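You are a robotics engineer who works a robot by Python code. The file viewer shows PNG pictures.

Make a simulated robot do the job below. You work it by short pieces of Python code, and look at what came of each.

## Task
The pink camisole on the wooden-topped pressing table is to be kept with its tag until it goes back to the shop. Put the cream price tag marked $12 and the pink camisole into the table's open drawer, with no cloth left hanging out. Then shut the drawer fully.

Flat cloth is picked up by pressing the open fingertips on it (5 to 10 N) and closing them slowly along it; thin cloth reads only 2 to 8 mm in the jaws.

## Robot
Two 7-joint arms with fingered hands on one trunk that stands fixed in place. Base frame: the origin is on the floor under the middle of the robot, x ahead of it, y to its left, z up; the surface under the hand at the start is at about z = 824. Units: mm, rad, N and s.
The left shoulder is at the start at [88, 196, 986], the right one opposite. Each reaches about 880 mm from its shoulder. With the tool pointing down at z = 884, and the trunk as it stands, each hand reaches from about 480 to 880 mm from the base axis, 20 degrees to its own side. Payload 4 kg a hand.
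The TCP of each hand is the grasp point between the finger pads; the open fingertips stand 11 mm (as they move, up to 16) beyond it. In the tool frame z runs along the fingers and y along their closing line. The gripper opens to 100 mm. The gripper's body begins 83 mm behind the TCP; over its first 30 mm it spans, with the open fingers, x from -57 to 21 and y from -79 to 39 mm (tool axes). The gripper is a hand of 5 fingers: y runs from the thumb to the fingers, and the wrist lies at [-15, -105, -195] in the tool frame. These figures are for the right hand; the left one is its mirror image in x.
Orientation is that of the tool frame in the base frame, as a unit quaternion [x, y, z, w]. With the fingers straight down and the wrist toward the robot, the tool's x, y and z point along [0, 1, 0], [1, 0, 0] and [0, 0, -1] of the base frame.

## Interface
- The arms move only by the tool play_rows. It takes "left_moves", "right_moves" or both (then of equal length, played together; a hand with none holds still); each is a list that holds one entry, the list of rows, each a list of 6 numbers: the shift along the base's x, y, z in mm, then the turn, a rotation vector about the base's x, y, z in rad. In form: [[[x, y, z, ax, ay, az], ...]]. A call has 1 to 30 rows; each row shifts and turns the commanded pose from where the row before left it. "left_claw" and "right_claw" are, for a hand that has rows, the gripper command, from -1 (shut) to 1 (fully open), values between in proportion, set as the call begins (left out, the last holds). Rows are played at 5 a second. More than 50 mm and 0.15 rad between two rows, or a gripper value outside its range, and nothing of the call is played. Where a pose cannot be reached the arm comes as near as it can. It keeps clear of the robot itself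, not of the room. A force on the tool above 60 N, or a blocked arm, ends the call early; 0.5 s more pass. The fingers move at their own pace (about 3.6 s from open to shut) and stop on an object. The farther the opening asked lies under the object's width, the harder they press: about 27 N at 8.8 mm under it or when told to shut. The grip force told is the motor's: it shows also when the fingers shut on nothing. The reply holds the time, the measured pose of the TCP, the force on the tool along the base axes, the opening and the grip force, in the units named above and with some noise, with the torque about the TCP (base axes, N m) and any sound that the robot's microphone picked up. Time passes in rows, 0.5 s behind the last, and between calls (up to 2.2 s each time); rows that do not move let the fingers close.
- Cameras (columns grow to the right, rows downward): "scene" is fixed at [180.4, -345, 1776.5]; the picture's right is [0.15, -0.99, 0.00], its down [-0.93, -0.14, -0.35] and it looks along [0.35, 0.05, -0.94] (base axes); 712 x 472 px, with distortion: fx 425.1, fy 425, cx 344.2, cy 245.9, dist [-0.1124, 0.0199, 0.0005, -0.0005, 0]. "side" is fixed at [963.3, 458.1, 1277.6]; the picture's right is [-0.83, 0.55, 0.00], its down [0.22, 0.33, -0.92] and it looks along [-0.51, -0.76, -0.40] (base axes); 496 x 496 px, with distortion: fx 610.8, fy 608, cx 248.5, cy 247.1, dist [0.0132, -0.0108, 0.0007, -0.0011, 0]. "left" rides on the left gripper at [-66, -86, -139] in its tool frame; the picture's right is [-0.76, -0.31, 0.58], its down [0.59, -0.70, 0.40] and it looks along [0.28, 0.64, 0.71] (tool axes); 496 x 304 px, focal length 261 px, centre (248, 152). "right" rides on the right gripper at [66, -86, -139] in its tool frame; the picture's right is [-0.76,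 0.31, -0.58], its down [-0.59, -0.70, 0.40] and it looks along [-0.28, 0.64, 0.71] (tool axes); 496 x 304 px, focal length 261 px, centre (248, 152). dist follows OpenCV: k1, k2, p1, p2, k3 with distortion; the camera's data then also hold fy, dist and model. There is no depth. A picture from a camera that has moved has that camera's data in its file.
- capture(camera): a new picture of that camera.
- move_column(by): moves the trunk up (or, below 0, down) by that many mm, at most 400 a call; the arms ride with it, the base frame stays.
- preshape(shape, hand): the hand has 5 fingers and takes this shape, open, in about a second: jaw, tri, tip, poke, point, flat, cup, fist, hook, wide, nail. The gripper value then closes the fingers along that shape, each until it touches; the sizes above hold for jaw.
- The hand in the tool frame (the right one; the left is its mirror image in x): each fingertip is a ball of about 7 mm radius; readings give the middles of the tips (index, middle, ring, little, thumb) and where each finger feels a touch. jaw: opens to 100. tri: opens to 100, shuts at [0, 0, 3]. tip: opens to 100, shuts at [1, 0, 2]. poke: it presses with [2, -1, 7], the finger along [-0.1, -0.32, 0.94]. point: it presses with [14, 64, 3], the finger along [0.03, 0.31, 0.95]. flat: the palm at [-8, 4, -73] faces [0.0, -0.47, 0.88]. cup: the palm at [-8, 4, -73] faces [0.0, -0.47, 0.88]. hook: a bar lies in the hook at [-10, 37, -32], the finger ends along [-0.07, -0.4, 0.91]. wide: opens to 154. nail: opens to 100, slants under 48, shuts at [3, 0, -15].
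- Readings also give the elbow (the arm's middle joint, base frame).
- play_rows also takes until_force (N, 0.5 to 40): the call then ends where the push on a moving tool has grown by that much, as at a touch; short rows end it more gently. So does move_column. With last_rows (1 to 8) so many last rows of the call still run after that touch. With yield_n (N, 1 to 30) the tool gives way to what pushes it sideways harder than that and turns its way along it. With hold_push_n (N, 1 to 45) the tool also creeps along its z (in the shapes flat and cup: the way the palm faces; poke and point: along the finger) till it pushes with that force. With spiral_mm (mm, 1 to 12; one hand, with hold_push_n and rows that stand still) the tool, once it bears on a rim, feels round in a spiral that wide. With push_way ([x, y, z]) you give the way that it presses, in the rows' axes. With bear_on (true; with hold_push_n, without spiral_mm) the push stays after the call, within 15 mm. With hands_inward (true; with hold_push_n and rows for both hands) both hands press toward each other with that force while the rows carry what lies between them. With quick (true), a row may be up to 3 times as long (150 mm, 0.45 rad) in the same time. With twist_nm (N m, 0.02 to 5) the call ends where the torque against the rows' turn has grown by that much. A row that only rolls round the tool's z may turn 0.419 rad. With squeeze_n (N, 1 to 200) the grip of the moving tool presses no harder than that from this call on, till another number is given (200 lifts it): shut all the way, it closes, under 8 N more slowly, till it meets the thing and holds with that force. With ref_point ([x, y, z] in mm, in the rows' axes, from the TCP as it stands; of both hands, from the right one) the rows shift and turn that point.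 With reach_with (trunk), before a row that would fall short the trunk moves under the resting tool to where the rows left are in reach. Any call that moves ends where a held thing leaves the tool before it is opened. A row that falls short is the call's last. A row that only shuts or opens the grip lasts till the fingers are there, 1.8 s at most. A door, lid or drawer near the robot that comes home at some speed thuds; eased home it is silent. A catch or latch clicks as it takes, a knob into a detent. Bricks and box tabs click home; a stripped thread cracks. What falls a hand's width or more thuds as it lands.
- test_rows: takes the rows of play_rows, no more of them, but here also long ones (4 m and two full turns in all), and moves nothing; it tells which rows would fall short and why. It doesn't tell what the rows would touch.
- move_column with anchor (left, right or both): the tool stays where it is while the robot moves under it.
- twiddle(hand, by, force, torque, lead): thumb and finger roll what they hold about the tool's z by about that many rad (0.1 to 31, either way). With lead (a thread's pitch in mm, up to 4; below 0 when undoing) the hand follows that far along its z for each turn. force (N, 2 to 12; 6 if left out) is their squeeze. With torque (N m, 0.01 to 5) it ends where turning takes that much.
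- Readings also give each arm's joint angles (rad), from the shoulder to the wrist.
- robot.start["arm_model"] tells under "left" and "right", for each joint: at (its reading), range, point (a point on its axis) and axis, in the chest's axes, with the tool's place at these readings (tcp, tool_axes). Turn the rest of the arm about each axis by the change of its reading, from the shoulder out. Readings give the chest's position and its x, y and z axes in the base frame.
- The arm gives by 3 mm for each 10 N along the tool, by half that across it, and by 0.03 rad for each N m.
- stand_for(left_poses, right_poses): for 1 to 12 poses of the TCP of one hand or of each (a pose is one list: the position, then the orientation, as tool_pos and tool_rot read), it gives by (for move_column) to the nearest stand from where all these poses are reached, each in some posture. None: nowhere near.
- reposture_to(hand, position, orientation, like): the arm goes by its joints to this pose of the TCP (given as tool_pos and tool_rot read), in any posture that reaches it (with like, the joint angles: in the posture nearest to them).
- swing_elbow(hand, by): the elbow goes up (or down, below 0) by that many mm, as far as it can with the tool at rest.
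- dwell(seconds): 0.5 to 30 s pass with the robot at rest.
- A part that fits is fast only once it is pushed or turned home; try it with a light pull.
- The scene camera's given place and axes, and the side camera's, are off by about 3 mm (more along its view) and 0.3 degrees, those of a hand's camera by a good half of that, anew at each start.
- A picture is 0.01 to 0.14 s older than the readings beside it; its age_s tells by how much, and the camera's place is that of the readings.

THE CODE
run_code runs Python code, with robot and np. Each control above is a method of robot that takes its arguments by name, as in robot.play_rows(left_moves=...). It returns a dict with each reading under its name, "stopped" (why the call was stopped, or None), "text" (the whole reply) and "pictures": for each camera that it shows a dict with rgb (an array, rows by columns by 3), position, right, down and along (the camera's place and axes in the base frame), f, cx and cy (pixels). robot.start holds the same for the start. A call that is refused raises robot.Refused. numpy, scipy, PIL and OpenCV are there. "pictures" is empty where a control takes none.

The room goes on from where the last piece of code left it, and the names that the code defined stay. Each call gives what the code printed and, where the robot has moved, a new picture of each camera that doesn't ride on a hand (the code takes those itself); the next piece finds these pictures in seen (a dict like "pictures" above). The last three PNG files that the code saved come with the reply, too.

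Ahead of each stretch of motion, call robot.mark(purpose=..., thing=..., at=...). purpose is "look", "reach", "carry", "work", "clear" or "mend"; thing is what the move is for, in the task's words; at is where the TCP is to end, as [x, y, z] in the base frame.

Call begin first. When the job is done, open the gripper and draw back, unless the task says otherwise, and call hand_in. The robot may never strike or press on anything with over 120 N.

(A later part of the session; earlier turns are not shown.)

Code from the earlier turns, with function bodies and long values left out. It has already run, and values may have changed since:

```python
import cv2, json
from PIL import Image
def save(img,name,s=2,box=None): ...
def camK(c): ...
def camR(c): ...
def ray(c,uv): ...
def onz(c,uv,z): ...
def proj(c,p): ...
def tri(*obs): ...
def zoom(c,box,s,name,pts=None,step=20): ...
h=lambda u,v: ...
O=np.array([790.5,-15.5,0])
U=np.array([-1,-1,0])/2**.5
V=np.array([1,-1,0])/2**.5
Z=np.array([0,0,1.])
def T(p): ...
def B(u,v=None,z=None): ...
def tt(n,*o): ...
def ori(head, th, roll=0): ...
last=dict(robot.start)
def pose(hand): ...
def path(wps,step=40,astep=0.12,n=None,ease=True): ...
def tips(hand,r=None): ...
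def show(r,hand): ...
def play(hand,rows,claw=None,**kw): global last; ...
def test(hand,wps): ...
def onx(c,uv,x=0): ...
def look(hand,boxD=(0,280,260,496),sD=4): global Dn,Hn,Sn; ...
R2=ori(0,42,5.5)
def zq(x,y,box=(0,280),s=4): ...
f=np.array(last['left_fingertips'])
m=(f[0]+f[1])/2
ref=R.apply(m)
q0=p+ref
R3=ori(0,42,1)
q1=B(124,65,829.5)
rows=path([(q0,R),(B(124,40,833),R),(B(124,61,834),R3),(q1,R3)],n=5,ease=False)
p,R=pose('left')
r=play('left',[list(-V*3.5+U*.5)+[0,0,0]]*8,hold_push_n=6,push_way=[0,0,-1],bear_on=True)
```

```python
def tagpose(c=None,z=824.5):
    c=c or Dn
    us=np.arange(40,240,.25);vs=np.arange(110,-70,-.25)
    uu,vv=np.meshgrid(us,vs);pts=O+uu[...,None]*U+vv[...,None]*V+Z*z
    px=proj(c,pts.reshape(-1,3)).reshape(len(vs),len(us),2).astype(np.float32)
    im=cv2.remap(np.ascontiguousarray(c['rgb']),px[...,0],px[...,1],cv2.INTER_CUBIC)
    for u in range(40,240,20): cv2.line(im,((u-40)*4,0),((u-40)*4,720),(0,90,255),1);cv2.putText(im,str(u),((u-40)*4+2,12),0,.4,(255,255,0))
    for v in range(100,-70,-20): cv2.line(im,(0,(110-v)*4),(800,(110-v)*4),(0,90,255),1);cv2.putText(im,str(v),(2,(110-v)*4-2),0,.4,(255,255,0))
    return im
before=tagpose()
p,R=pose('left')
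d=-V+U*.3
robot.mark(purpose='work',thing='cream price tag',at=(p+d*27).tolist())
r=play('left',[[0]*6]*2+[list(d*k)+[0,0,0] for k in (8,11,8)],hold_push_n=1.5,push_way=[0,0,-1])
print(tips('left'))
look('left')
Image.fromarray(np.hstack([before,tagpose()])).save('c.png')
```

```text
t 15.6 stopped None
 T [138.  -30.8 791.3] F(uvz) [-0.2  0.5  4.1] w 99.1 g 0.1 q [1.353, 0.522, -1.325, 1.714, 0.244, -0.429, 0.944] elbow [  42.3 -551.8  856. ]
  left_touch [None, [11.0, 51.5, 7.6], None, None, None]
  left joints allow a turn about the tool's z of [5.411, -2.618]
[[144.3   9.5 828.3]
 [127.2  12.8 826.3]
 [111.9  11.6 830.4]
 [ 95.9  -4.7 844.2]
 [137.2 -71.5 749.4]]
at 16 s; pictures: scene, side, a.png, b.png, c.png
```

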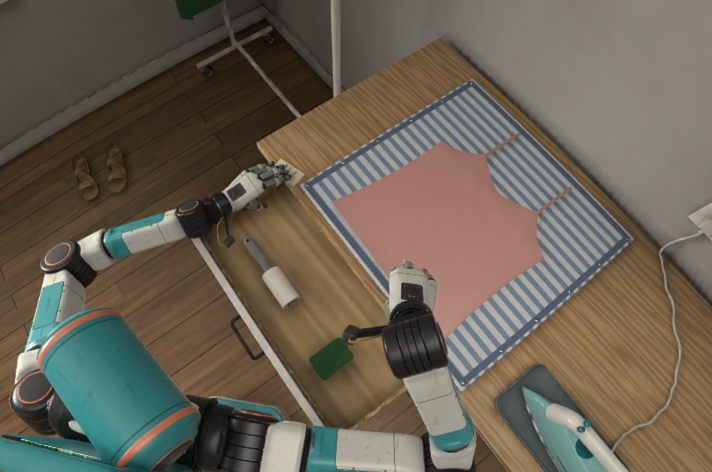

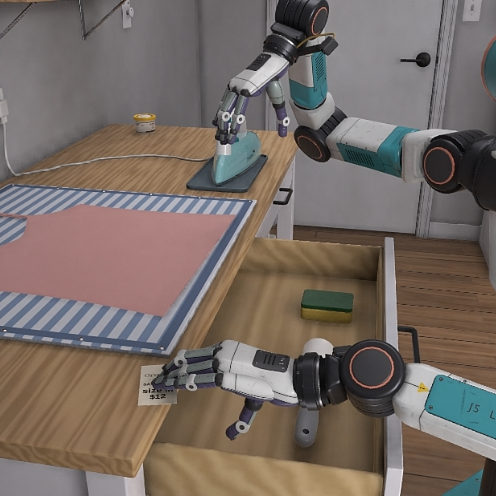

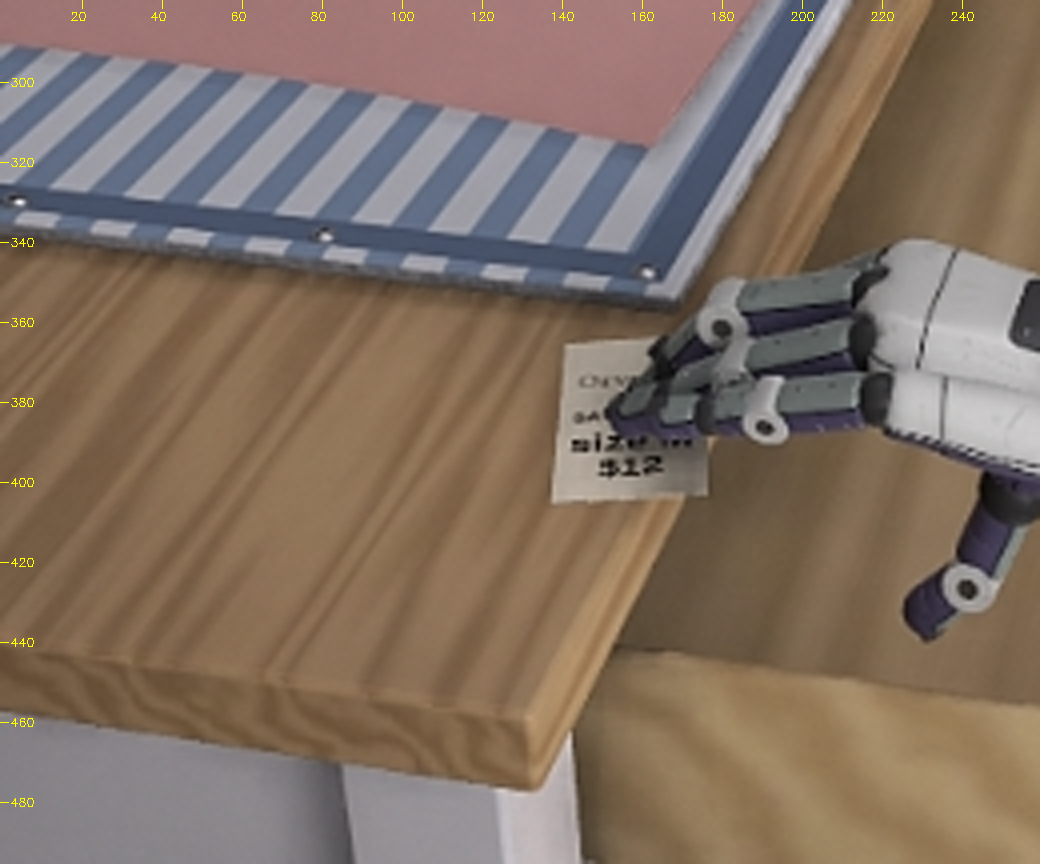

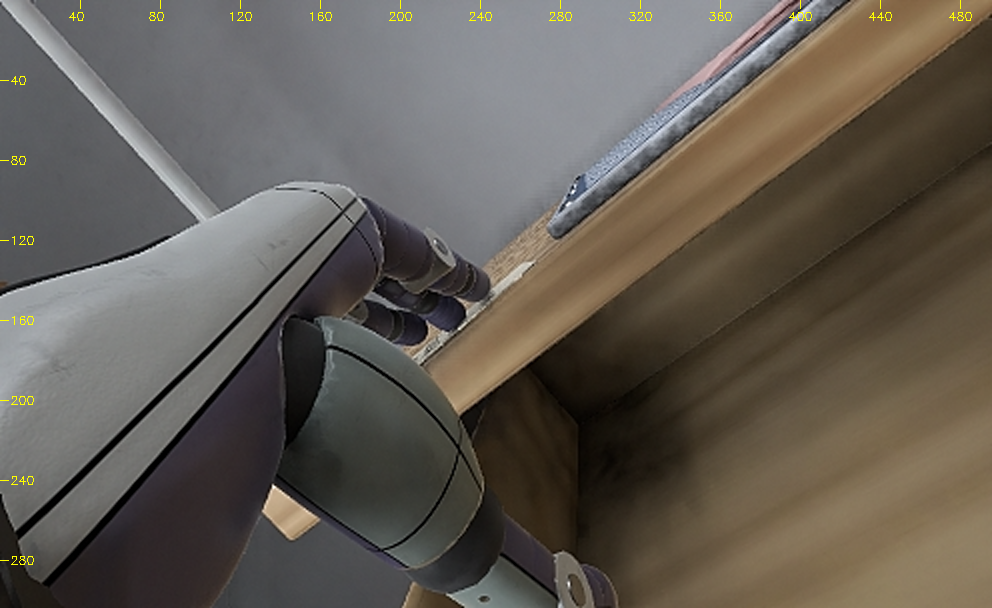

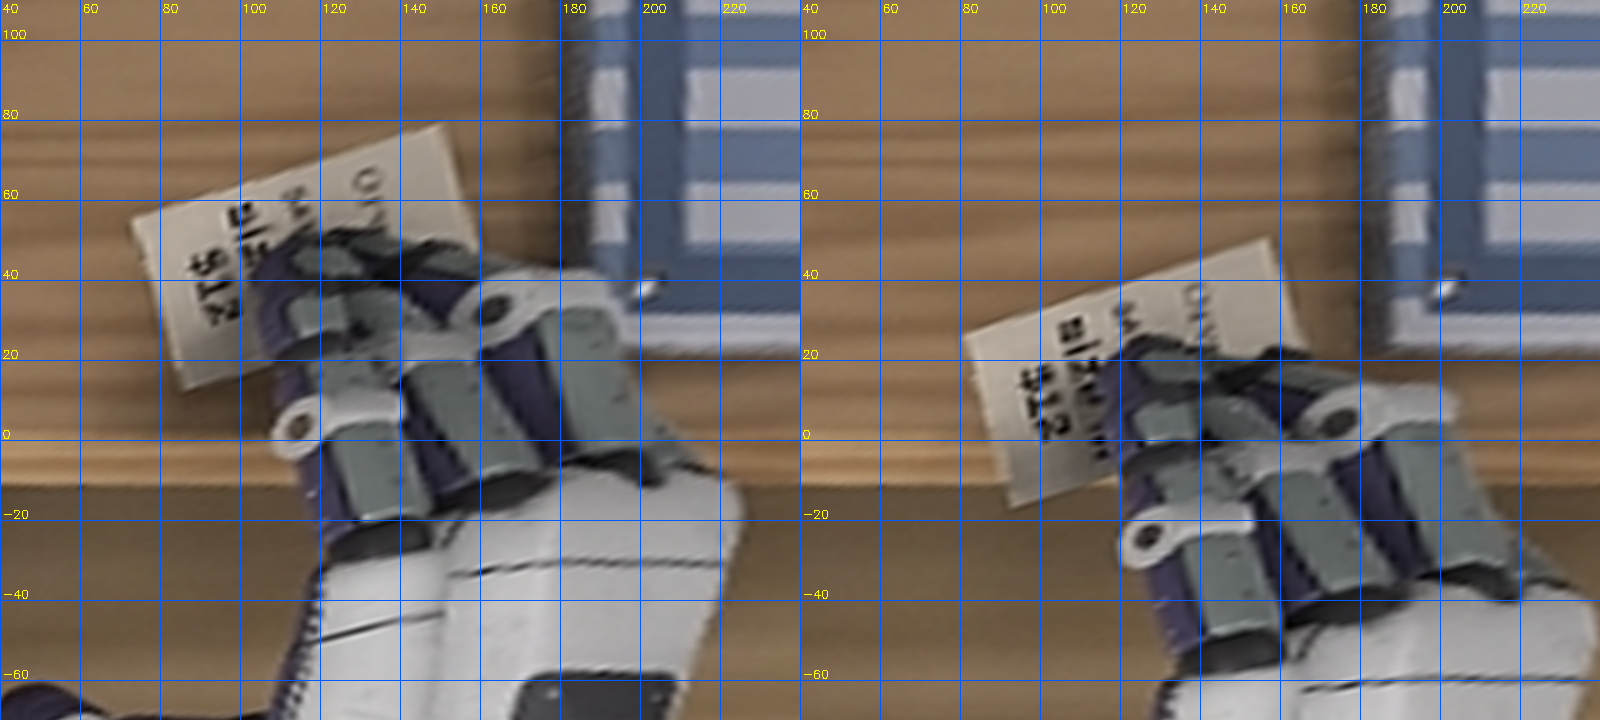

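```python
p,R=pose('left')
R4=ori(0,45,4)
m4=np.array([2.5,25,7.])
p4=B(112,21,831)-R4.apply(m4)
robot.mark(purpose='reach',thing='cream price tag',at=p4.tolist())
rows=np.array(path([(p+Z*6,R),(p4,R4)],n=10,ease=False));rows[0,2]+=6
r=play('left',rows.tolist()+[[0]*6],claw=-0.28)
print(tips('left'));print(r['left_fingertips'])
look('left')
Image.fromarray(np.hstack([tagpose(),tagpose(Sn)])).save('c.png')
```

```text
t 18.3 stopped None
 T [112.3  -2.  815.5] F(uvz) [-0.  -0.3  0. ] w 62.3 g 0.1 q [1.429, 0.476, -1.342, 1.585, 0.286, -0.347, 0.899] elbow [  43.6 -528.2  876. ]
  left joints allow a turn about the tool's z of [5.236, -3.316]
[[119.8  23.1 834.4]
 [104.   32.3 844. ]
 [ 87.3  18.6 838. ]
 [ 71.3   9.7 847.4]
 [110.8 -20.  793.5]]
[[-6.1, 31.5, 3.7], [10.3, 44.0, 4.1], [26.5, 29.2, -0.5], [43.1, 28.6, -12.7], [-0.1, -28.3, 3.2]]
at 19 s; pictures: scene, side, a.png, b.png, c.png
```

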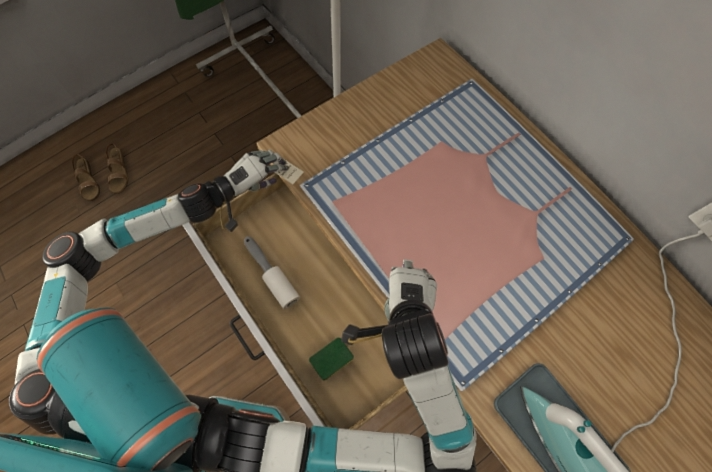

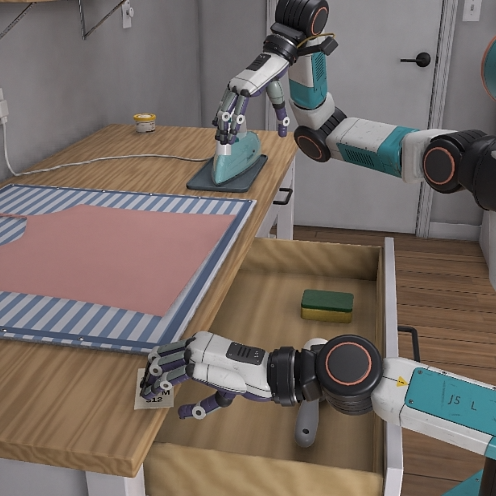

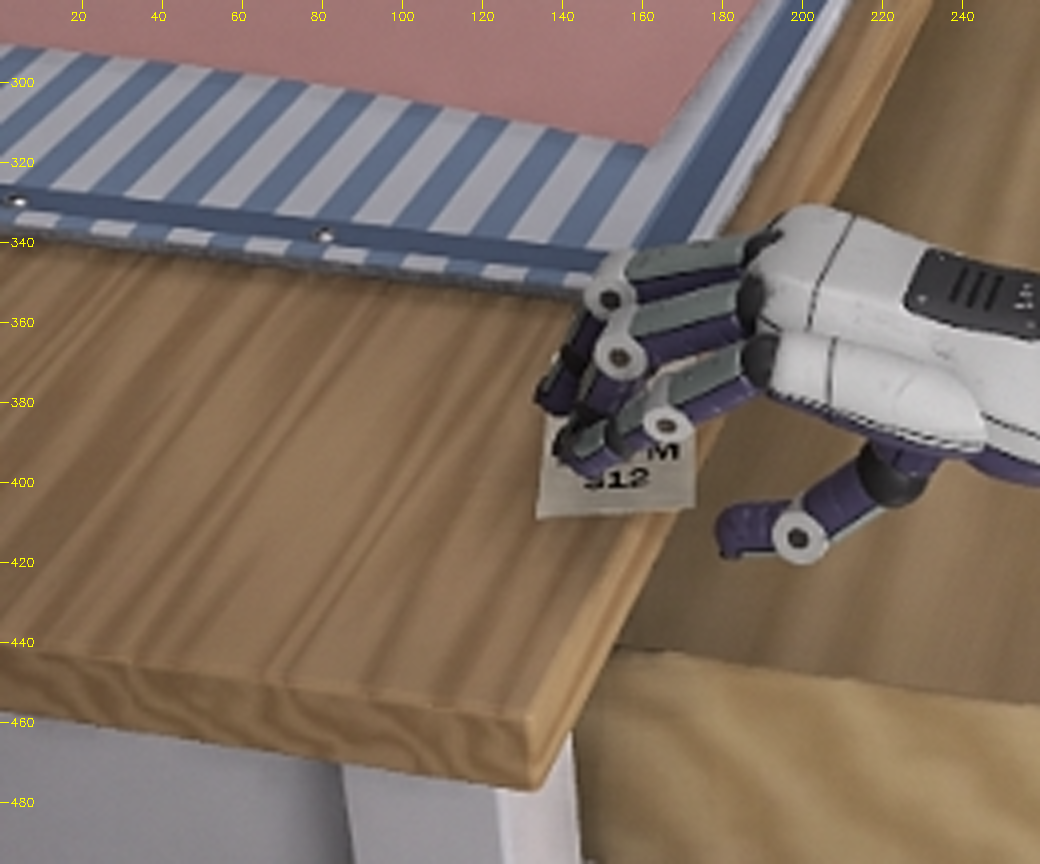

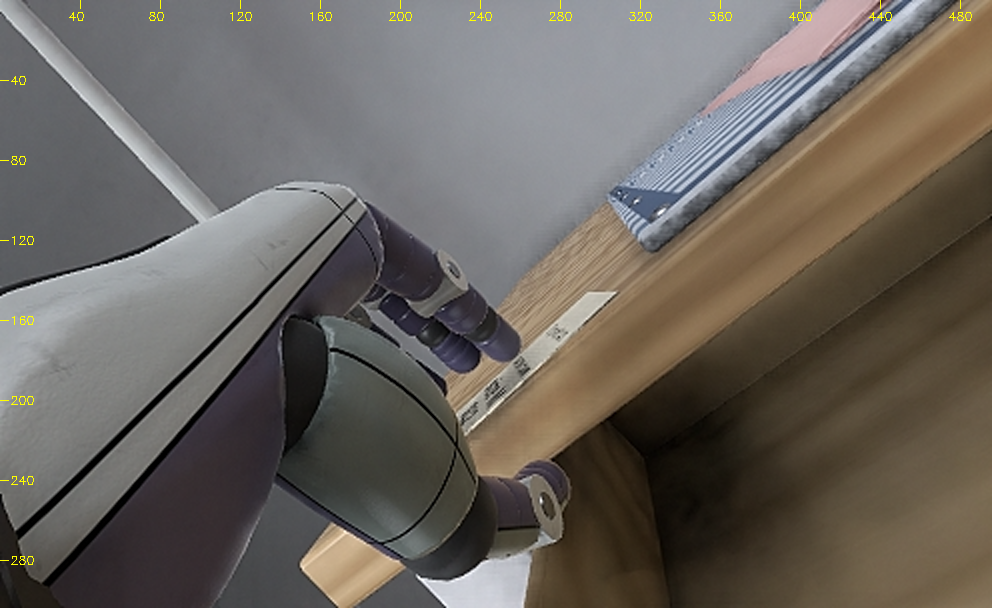

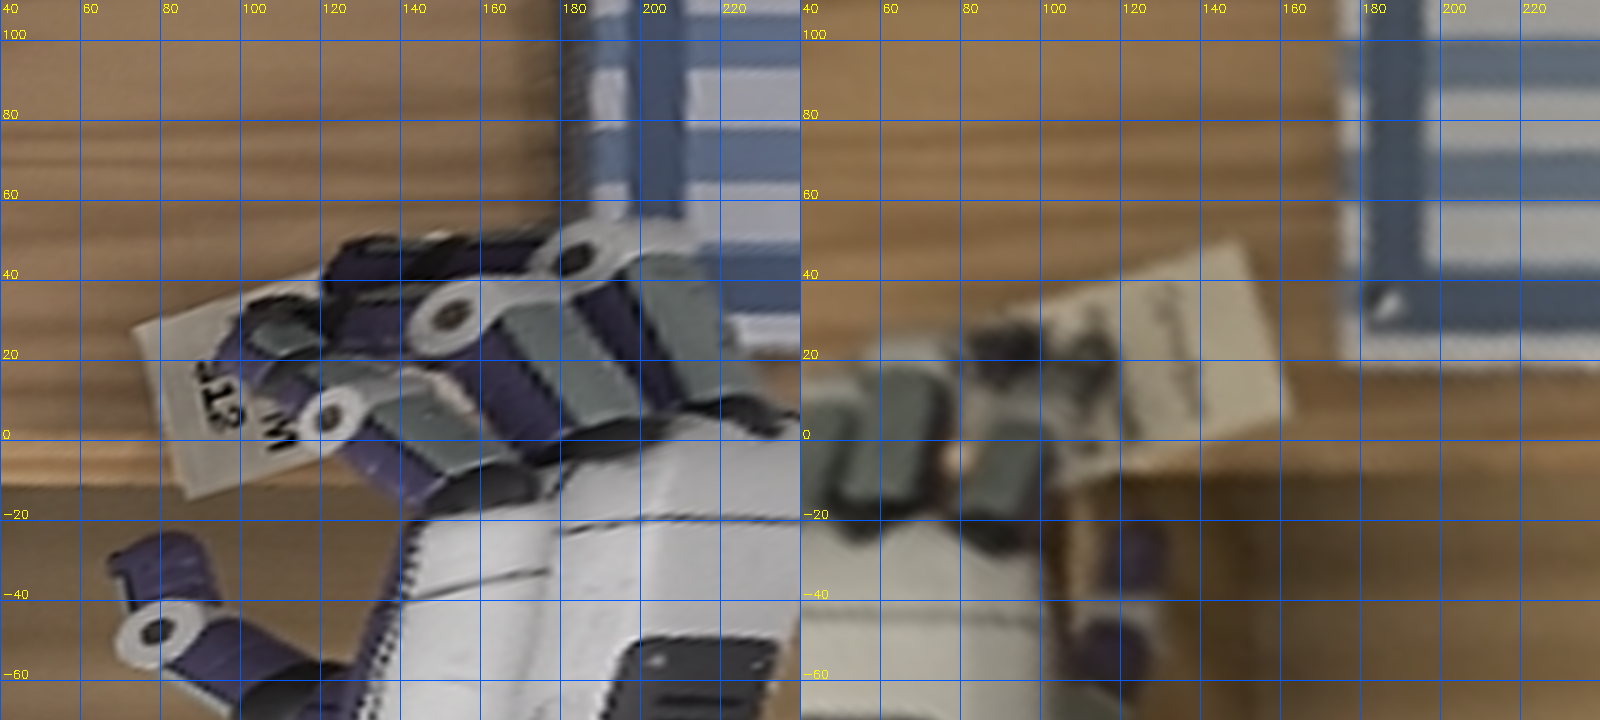

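```python
c=robot.capture(camera='left');print(c['text'])
look('left')
```

```text
taken
at 19 s; pictures: a.png, b.png
```

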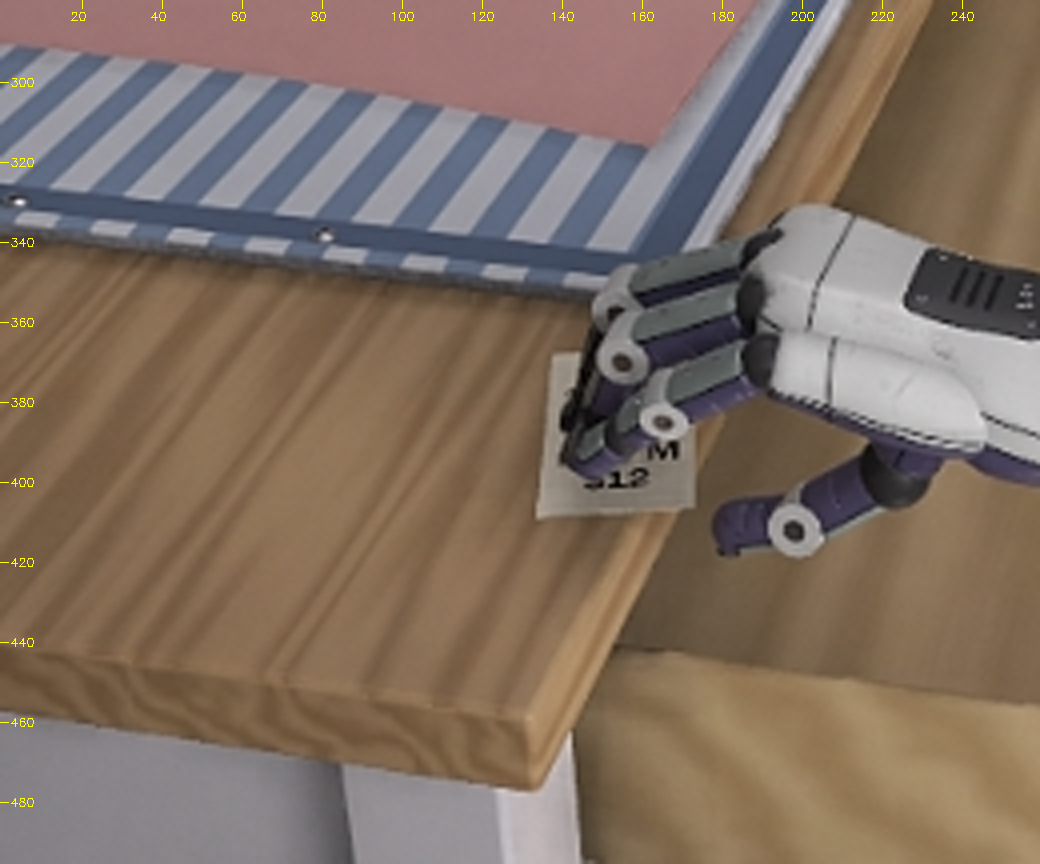

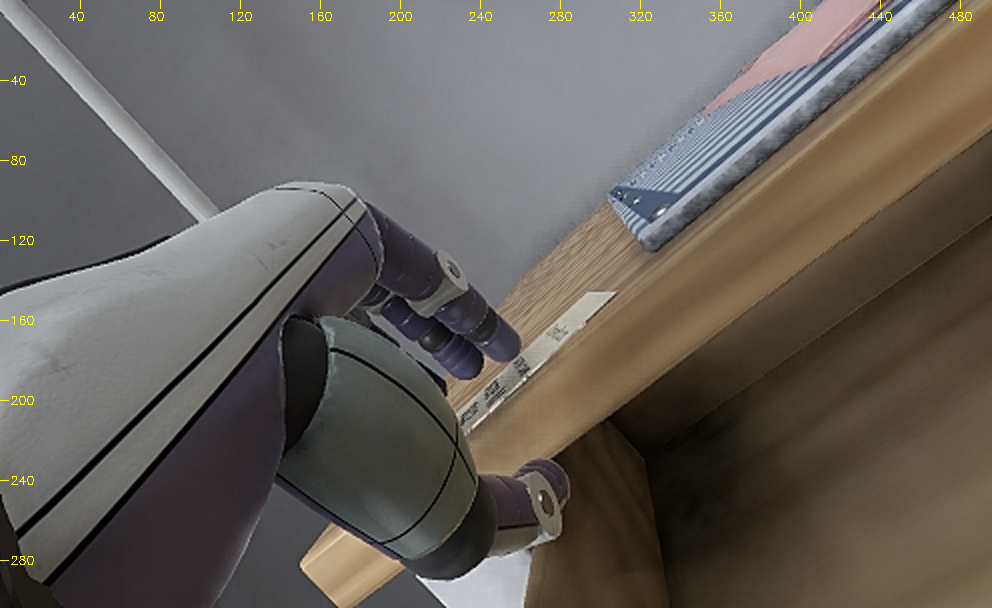

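```python
r=play('left',[list(U*2+V*1.5-Z*1)+[0,0,0]]+[[0,0,-1.2,0,0,0]]*6,until_force=1.5)
tp=tips('left');print(tp);print(r['left_fingertips'])
if r.get('left_touch'):
    p,R=pose('left')
    d=-V+U*.6
    robot.mark(purpose='work',thing='cream price tag',at=(p+d*14).tolist())
    r=play('left',[[0]*6]+[list(d*k)+[0,0,0] for k in (7,7)],hold_push_n=1.5,push_way=[0,0,-1])
    print(tips('left'));print(r['left_fingertips'])
look('left')
Image.fromarray(np.hstack([tagpose(),tagpose(Sn)])).save('c.png')
```

```text
t 20.6 stopped stopped in row 7 (left hand): the force on the tool changed by as much as was asked; the commanded pose now lies on the row's line, as far along as the tool got
 T [114.   -1.  811.6] F(uvz) [0.4 0.3 1.9] w 35.5 g 0.0 q [1.414, 0.466, -1.333, 1.578, 0.274, -0.349, 0.897] elbow [  45.3 -524.7  870.9]
  left_touch [[-6.7, 22.2, 8.6], [10.1, 21.2, 9.8], None, None, None]
  left joints allow a turn about the tool's z of [5.236, -3.316]
  stopped in row 7 (left hand) the force on the tool changed by as much as was asked; the commanded pose now lies on the row's line, as far along as the tool got
[[120.4  20.7 826.2]
 [103.6  19.7 826.9]
 [ 88.5  17.8 831.9]
 [ 72.5  10.2 841.7]
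 [112.8 -18.3 791.1]]
[[-5.4, 26.0, 4.5], [11.5, 25.0, 4.1], [26.8, 26.3, -0.1], [43.4, 27.0, -11.7], [-0.2, -26.7, 2.5]]
t 21.6 stopped None
 T [123.3 -15.6 811.5] F(uvz) [0.4 0.1 2.4] w 36.7 g 0.1 q [1.382, 0.497, -1.311, 1.655, 0.251, -0.387, 0.901] elbow [  40.5 -538.   866.9]
  left_touch [[-6.0, 21.2, 8.0], None, None, None, None]
  left joints allow a turn about the tool's z of [5.236, -2.793]
[[129.5   4.8 825.3]
 [112.9   5.2 826.9]
 [ 97.9   3.2 831.8]
 [ 81.9  -4.4 841.7]
 [122.1 -32.8 791. ]]
[[-5.2, 24.5, 4.2], [11.5, 25.0, 4.1], [26.8, 26.3, -0.1], [43.4, 27.0, -11.7], [-0.2, -26.7, 2.5]]
at 22 s; pictures: scene, side, a.png, b.png, c.png
```

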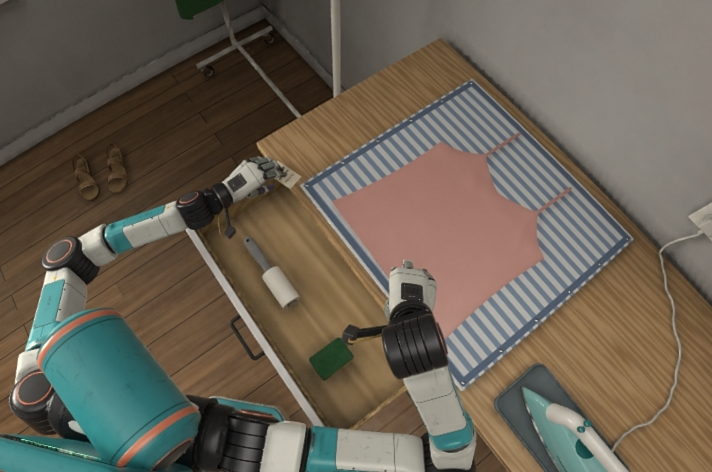

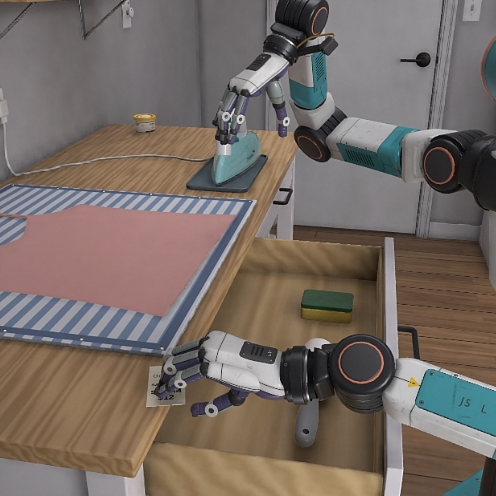

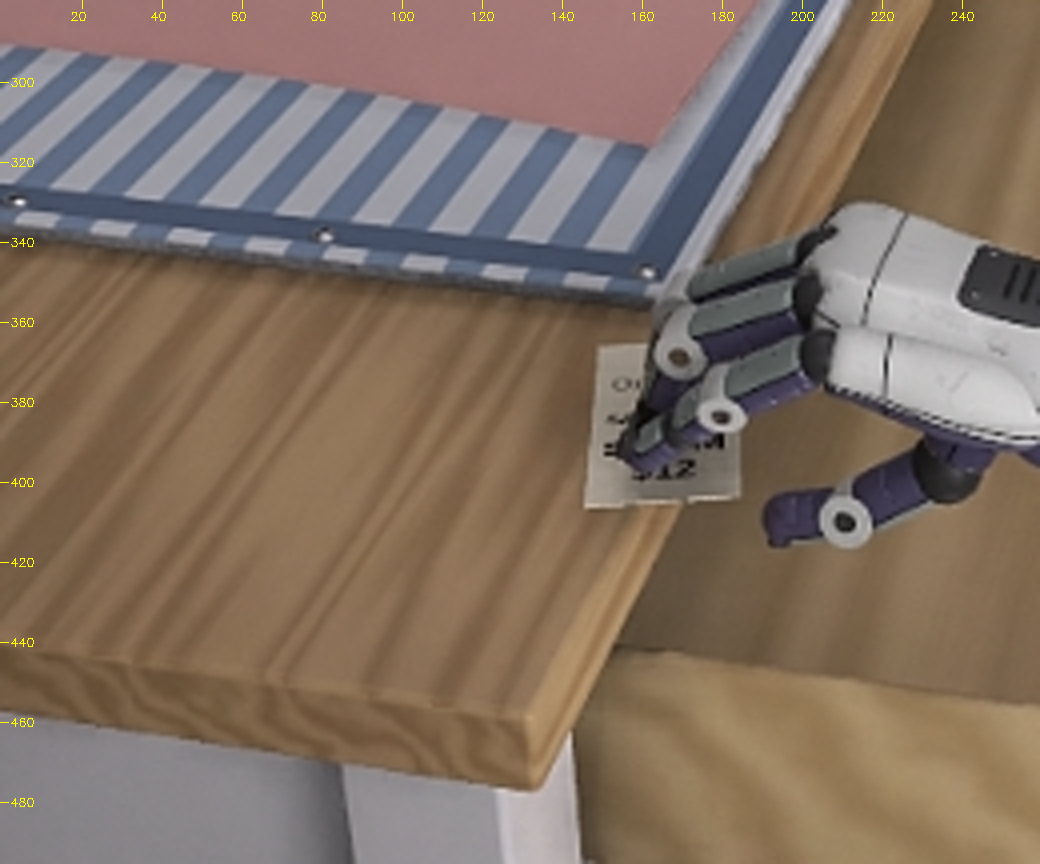

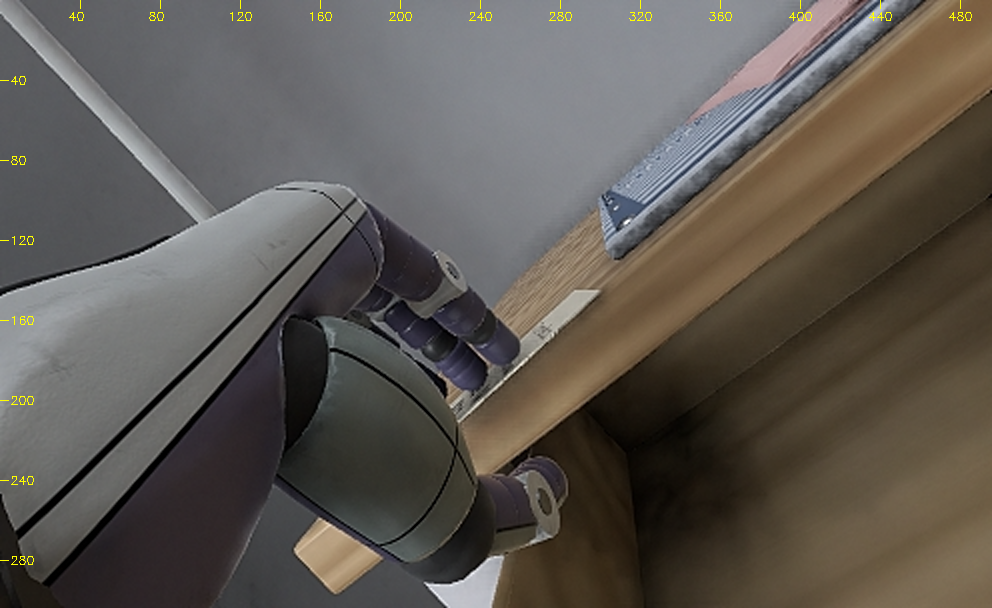

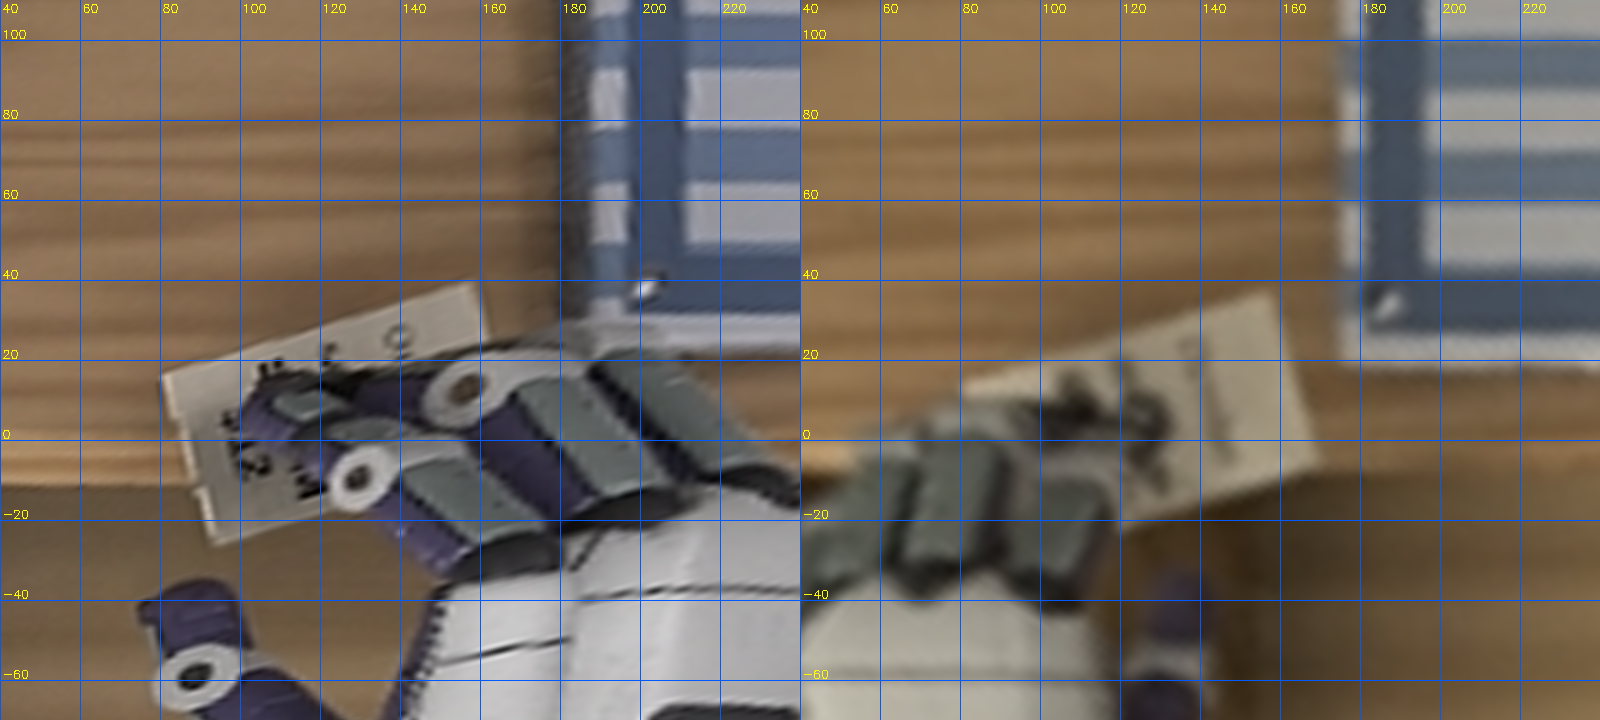

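```python
p,R=pose('left')
p5=B(112,-5,825.5)
robot.mark(purpose='reach',thing='cream price tag',at=p5.tolist())
d=p5-p-Z*9
r=play('left',[[0,0,5,0,0,0],[0,0,4,0,0,0],list(d/2)+[0,0,0],list(d/2)+[0,0,0]])
e=p5-pose('left')[0]
r=play('left',[list(e*.7)+[0,0,0]]+[[0]*6]*7,claw=-1,squeeze_n=8)
print(tips('left'));print(r['left_fingertips'])
look('left')
Image.fromarray(np.hstack([tagpose(),tagpose(Sn)])).save('c.png')
```

```text
t 22.8 stopped None
 T [111.2  -4.8 826.3] F(uvz) [ 0.5 -0.9  0. ] w 36.9 g 0.2 q [1.447, 0.487, -1.342, 1.602, 0.319, -0.361, 0.883] elbow [  39.5 -527.9  880.5]
  left joints allow a turn about the tool's z of [5.411, -3.316]
t 27.3 stopped None
 T [111.7  -5.7 826.3] F(uvz) [0.9 1.1 3.5] w 8.1 g 8.1 q [1.442, 0.487, -1.335, 1.604, 0.312, -0.36, 0.883] elbow [  38.8 -530.   879.9]
  left_mean force [0.88, -0.93, 3.0]
  left_touch [[-6.2, 2.6, 5.4], [10.7, 1.8, 6.3], [24.1, -1.0, 2.4], None, [1.2, -8.2, -7.6]]
  right_mean force [-0.08, -0.06, 0.09]
  left joints allow a turn about the tool's z of [5.411, -3.316]
[[117.    0.2 829.5]
 [101.5   0.4 829.2]
 [ 84.   -4.9 829.3]
 [ 70.8 -10.8 840.7]
 [111.1 -10.7 818. ]]
[[-5.0, 6.7, 1.6], [10.4, 5.8, 2.7], [27.9, 1.3, -0.3], [41.8, 4.5, -11.9], [0.1, -9.4, 2.4]]
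at 27 s; pictures: scene, side, a.png, b.png, c.png
```

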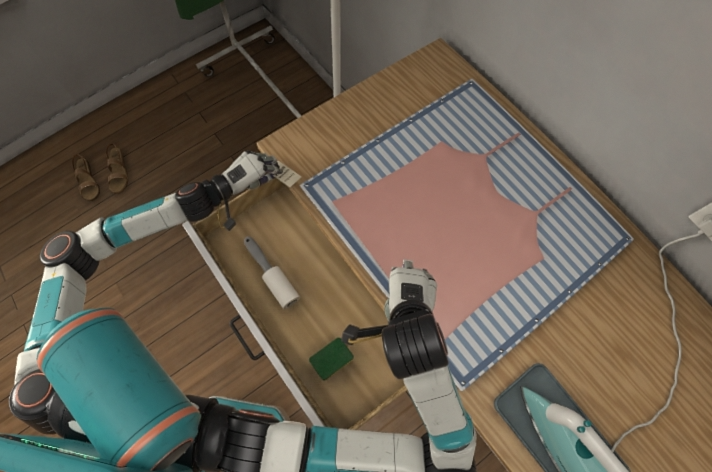

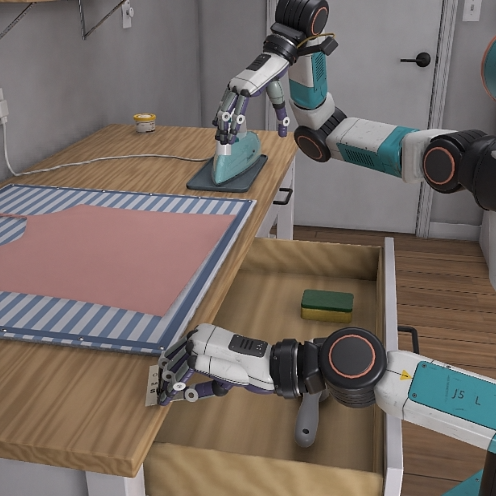

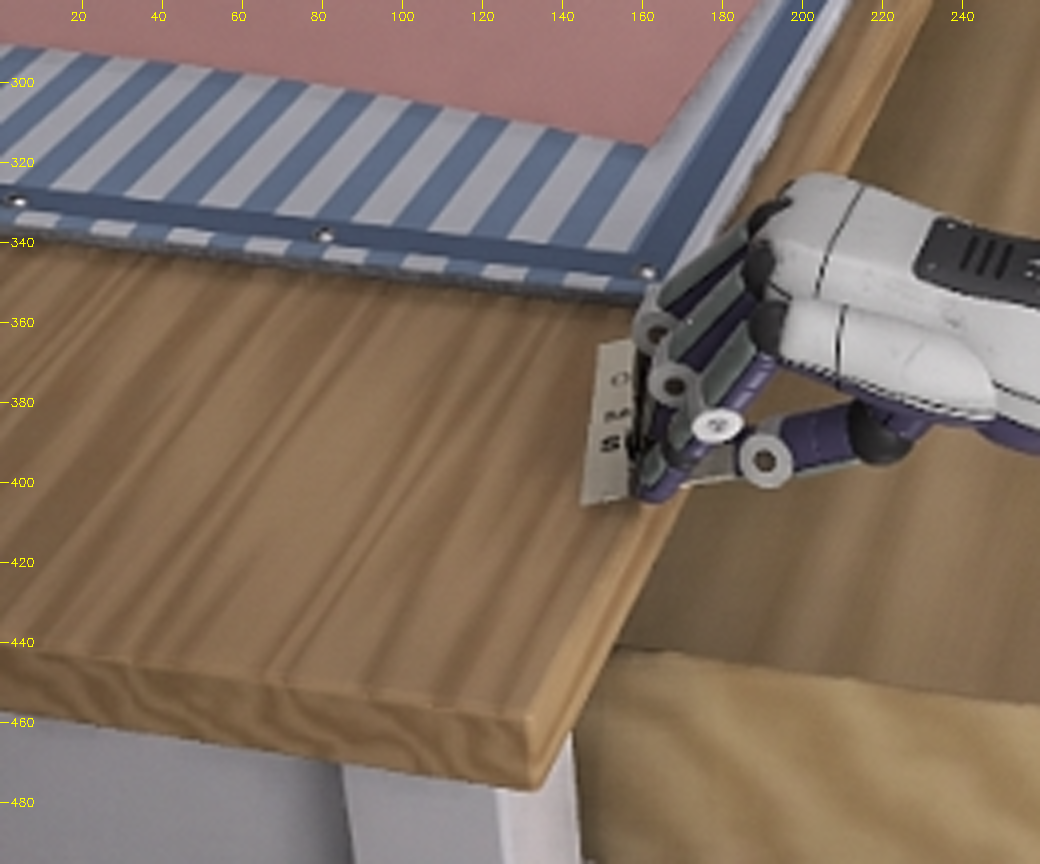

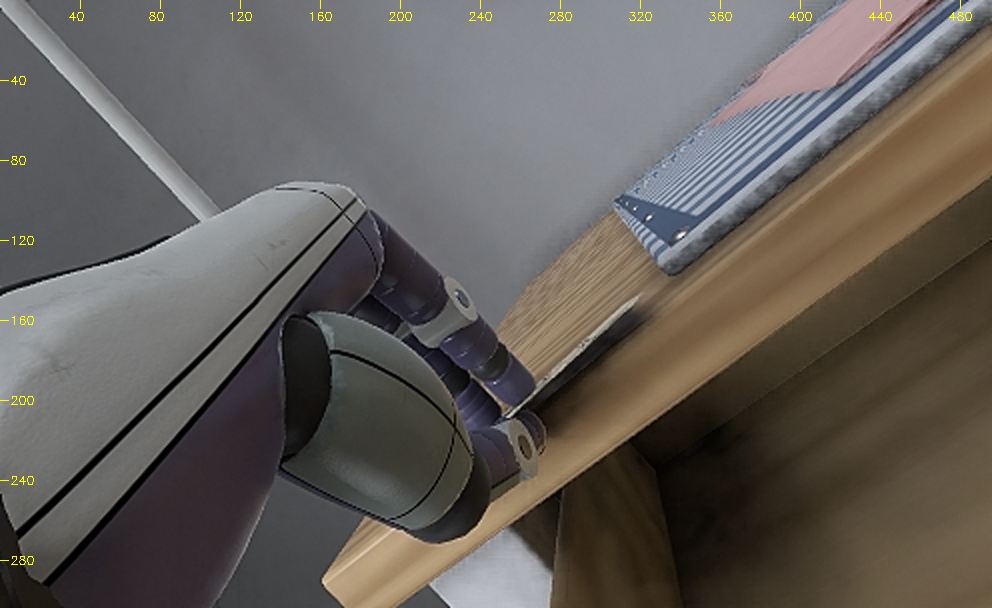

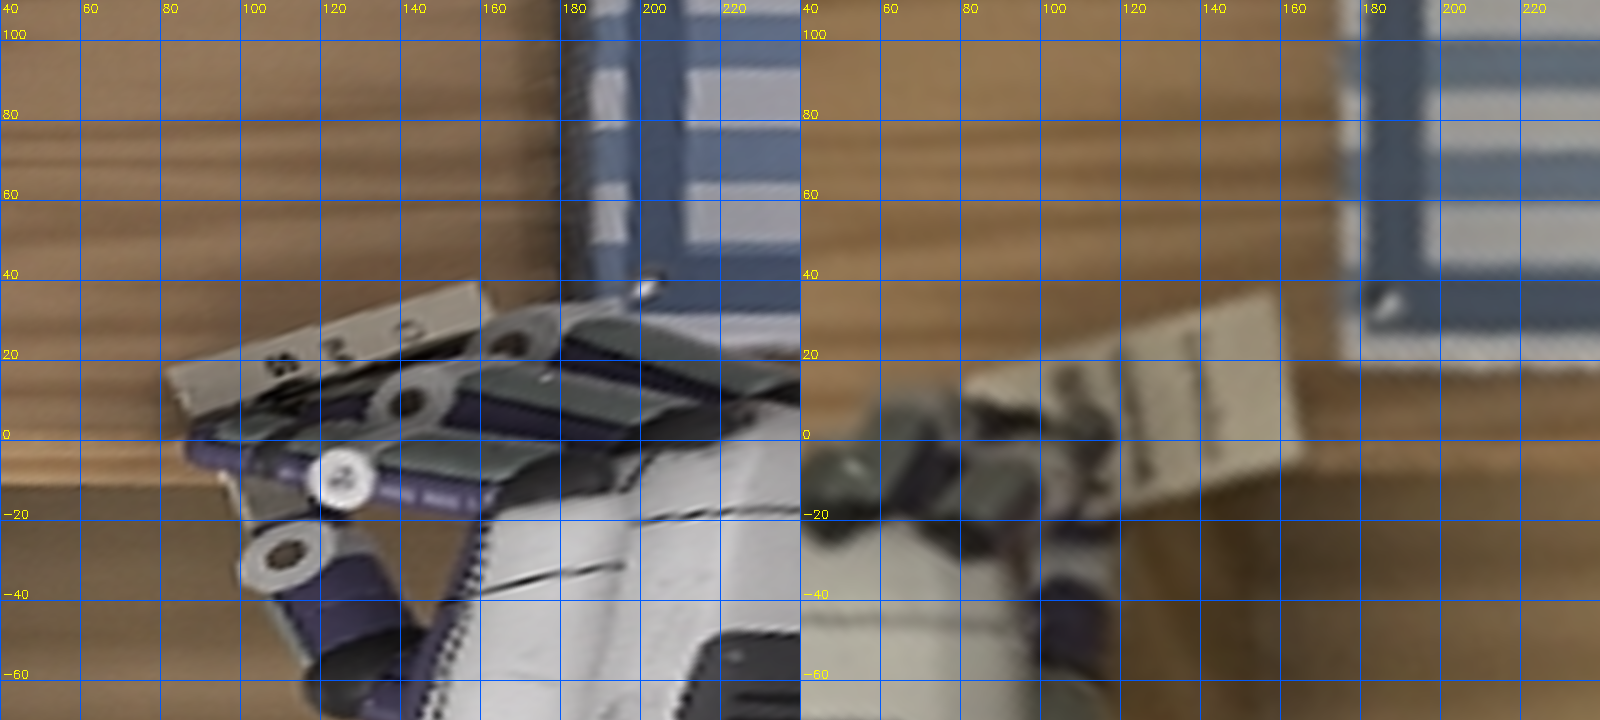

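```python
p,R=pose('left')
robot.mark(purpose='carry',thing='cream price tag',at=B(170,-75,735).tolist())
rows=[[0,0,3,0,0,0],[0,0,4,0,0,0],[0,0,5,0,0,0],list(Z*5-V*2)+[0,0,0]]
rows+=path([(p+Z*17-V*2,R),(B(130,-35,852),ori(0,40,2)),(B(160,-70,840),ori(0,30,0))],n=6)
r=play('left',rows)
print(tips('left'));print(r['left_fingertips'])
look('left',(100,280,360,496))
zoom(Sn,(200,140,330,260),7,'c.png')
```

```text
t 29.8 stopped None
 T [162.3 -67.5 839.3] F(uvz) [ 0.1  0.1 -0.4] w 0.2 g 8.3 q [1.644, 0.579, -1.473, 1.881, 0.642, -0.67, 0.901] elbow [  19.6 -550.8  941.9]
  left_touch [[-7.0, -2.2, 1.1], [9.7, -1.6, 3.6], [23.9, -2.5, 1.2], None, [0.2, -2.5, 1.7]]
  left joints allow a turn about the tool's z of [0.349, -2.443]
[[169.1 -64.  840. ]
 [153.  -63.  839.1]
 [134.4 -66.7 840.2]
 [120.  -73.3 850.8]
 [162.4 -73.8 832.9]]
[[-6.8, 3.4, 1.1], [9.3, 3.9, 2.5], [27.9, 1.3, -0.3], [42.3, 1.0, -12.7], [-0.1, -8.6, 2.4]]
at 30 s; pictures: scene, side, a.png, b.png, c.png
```

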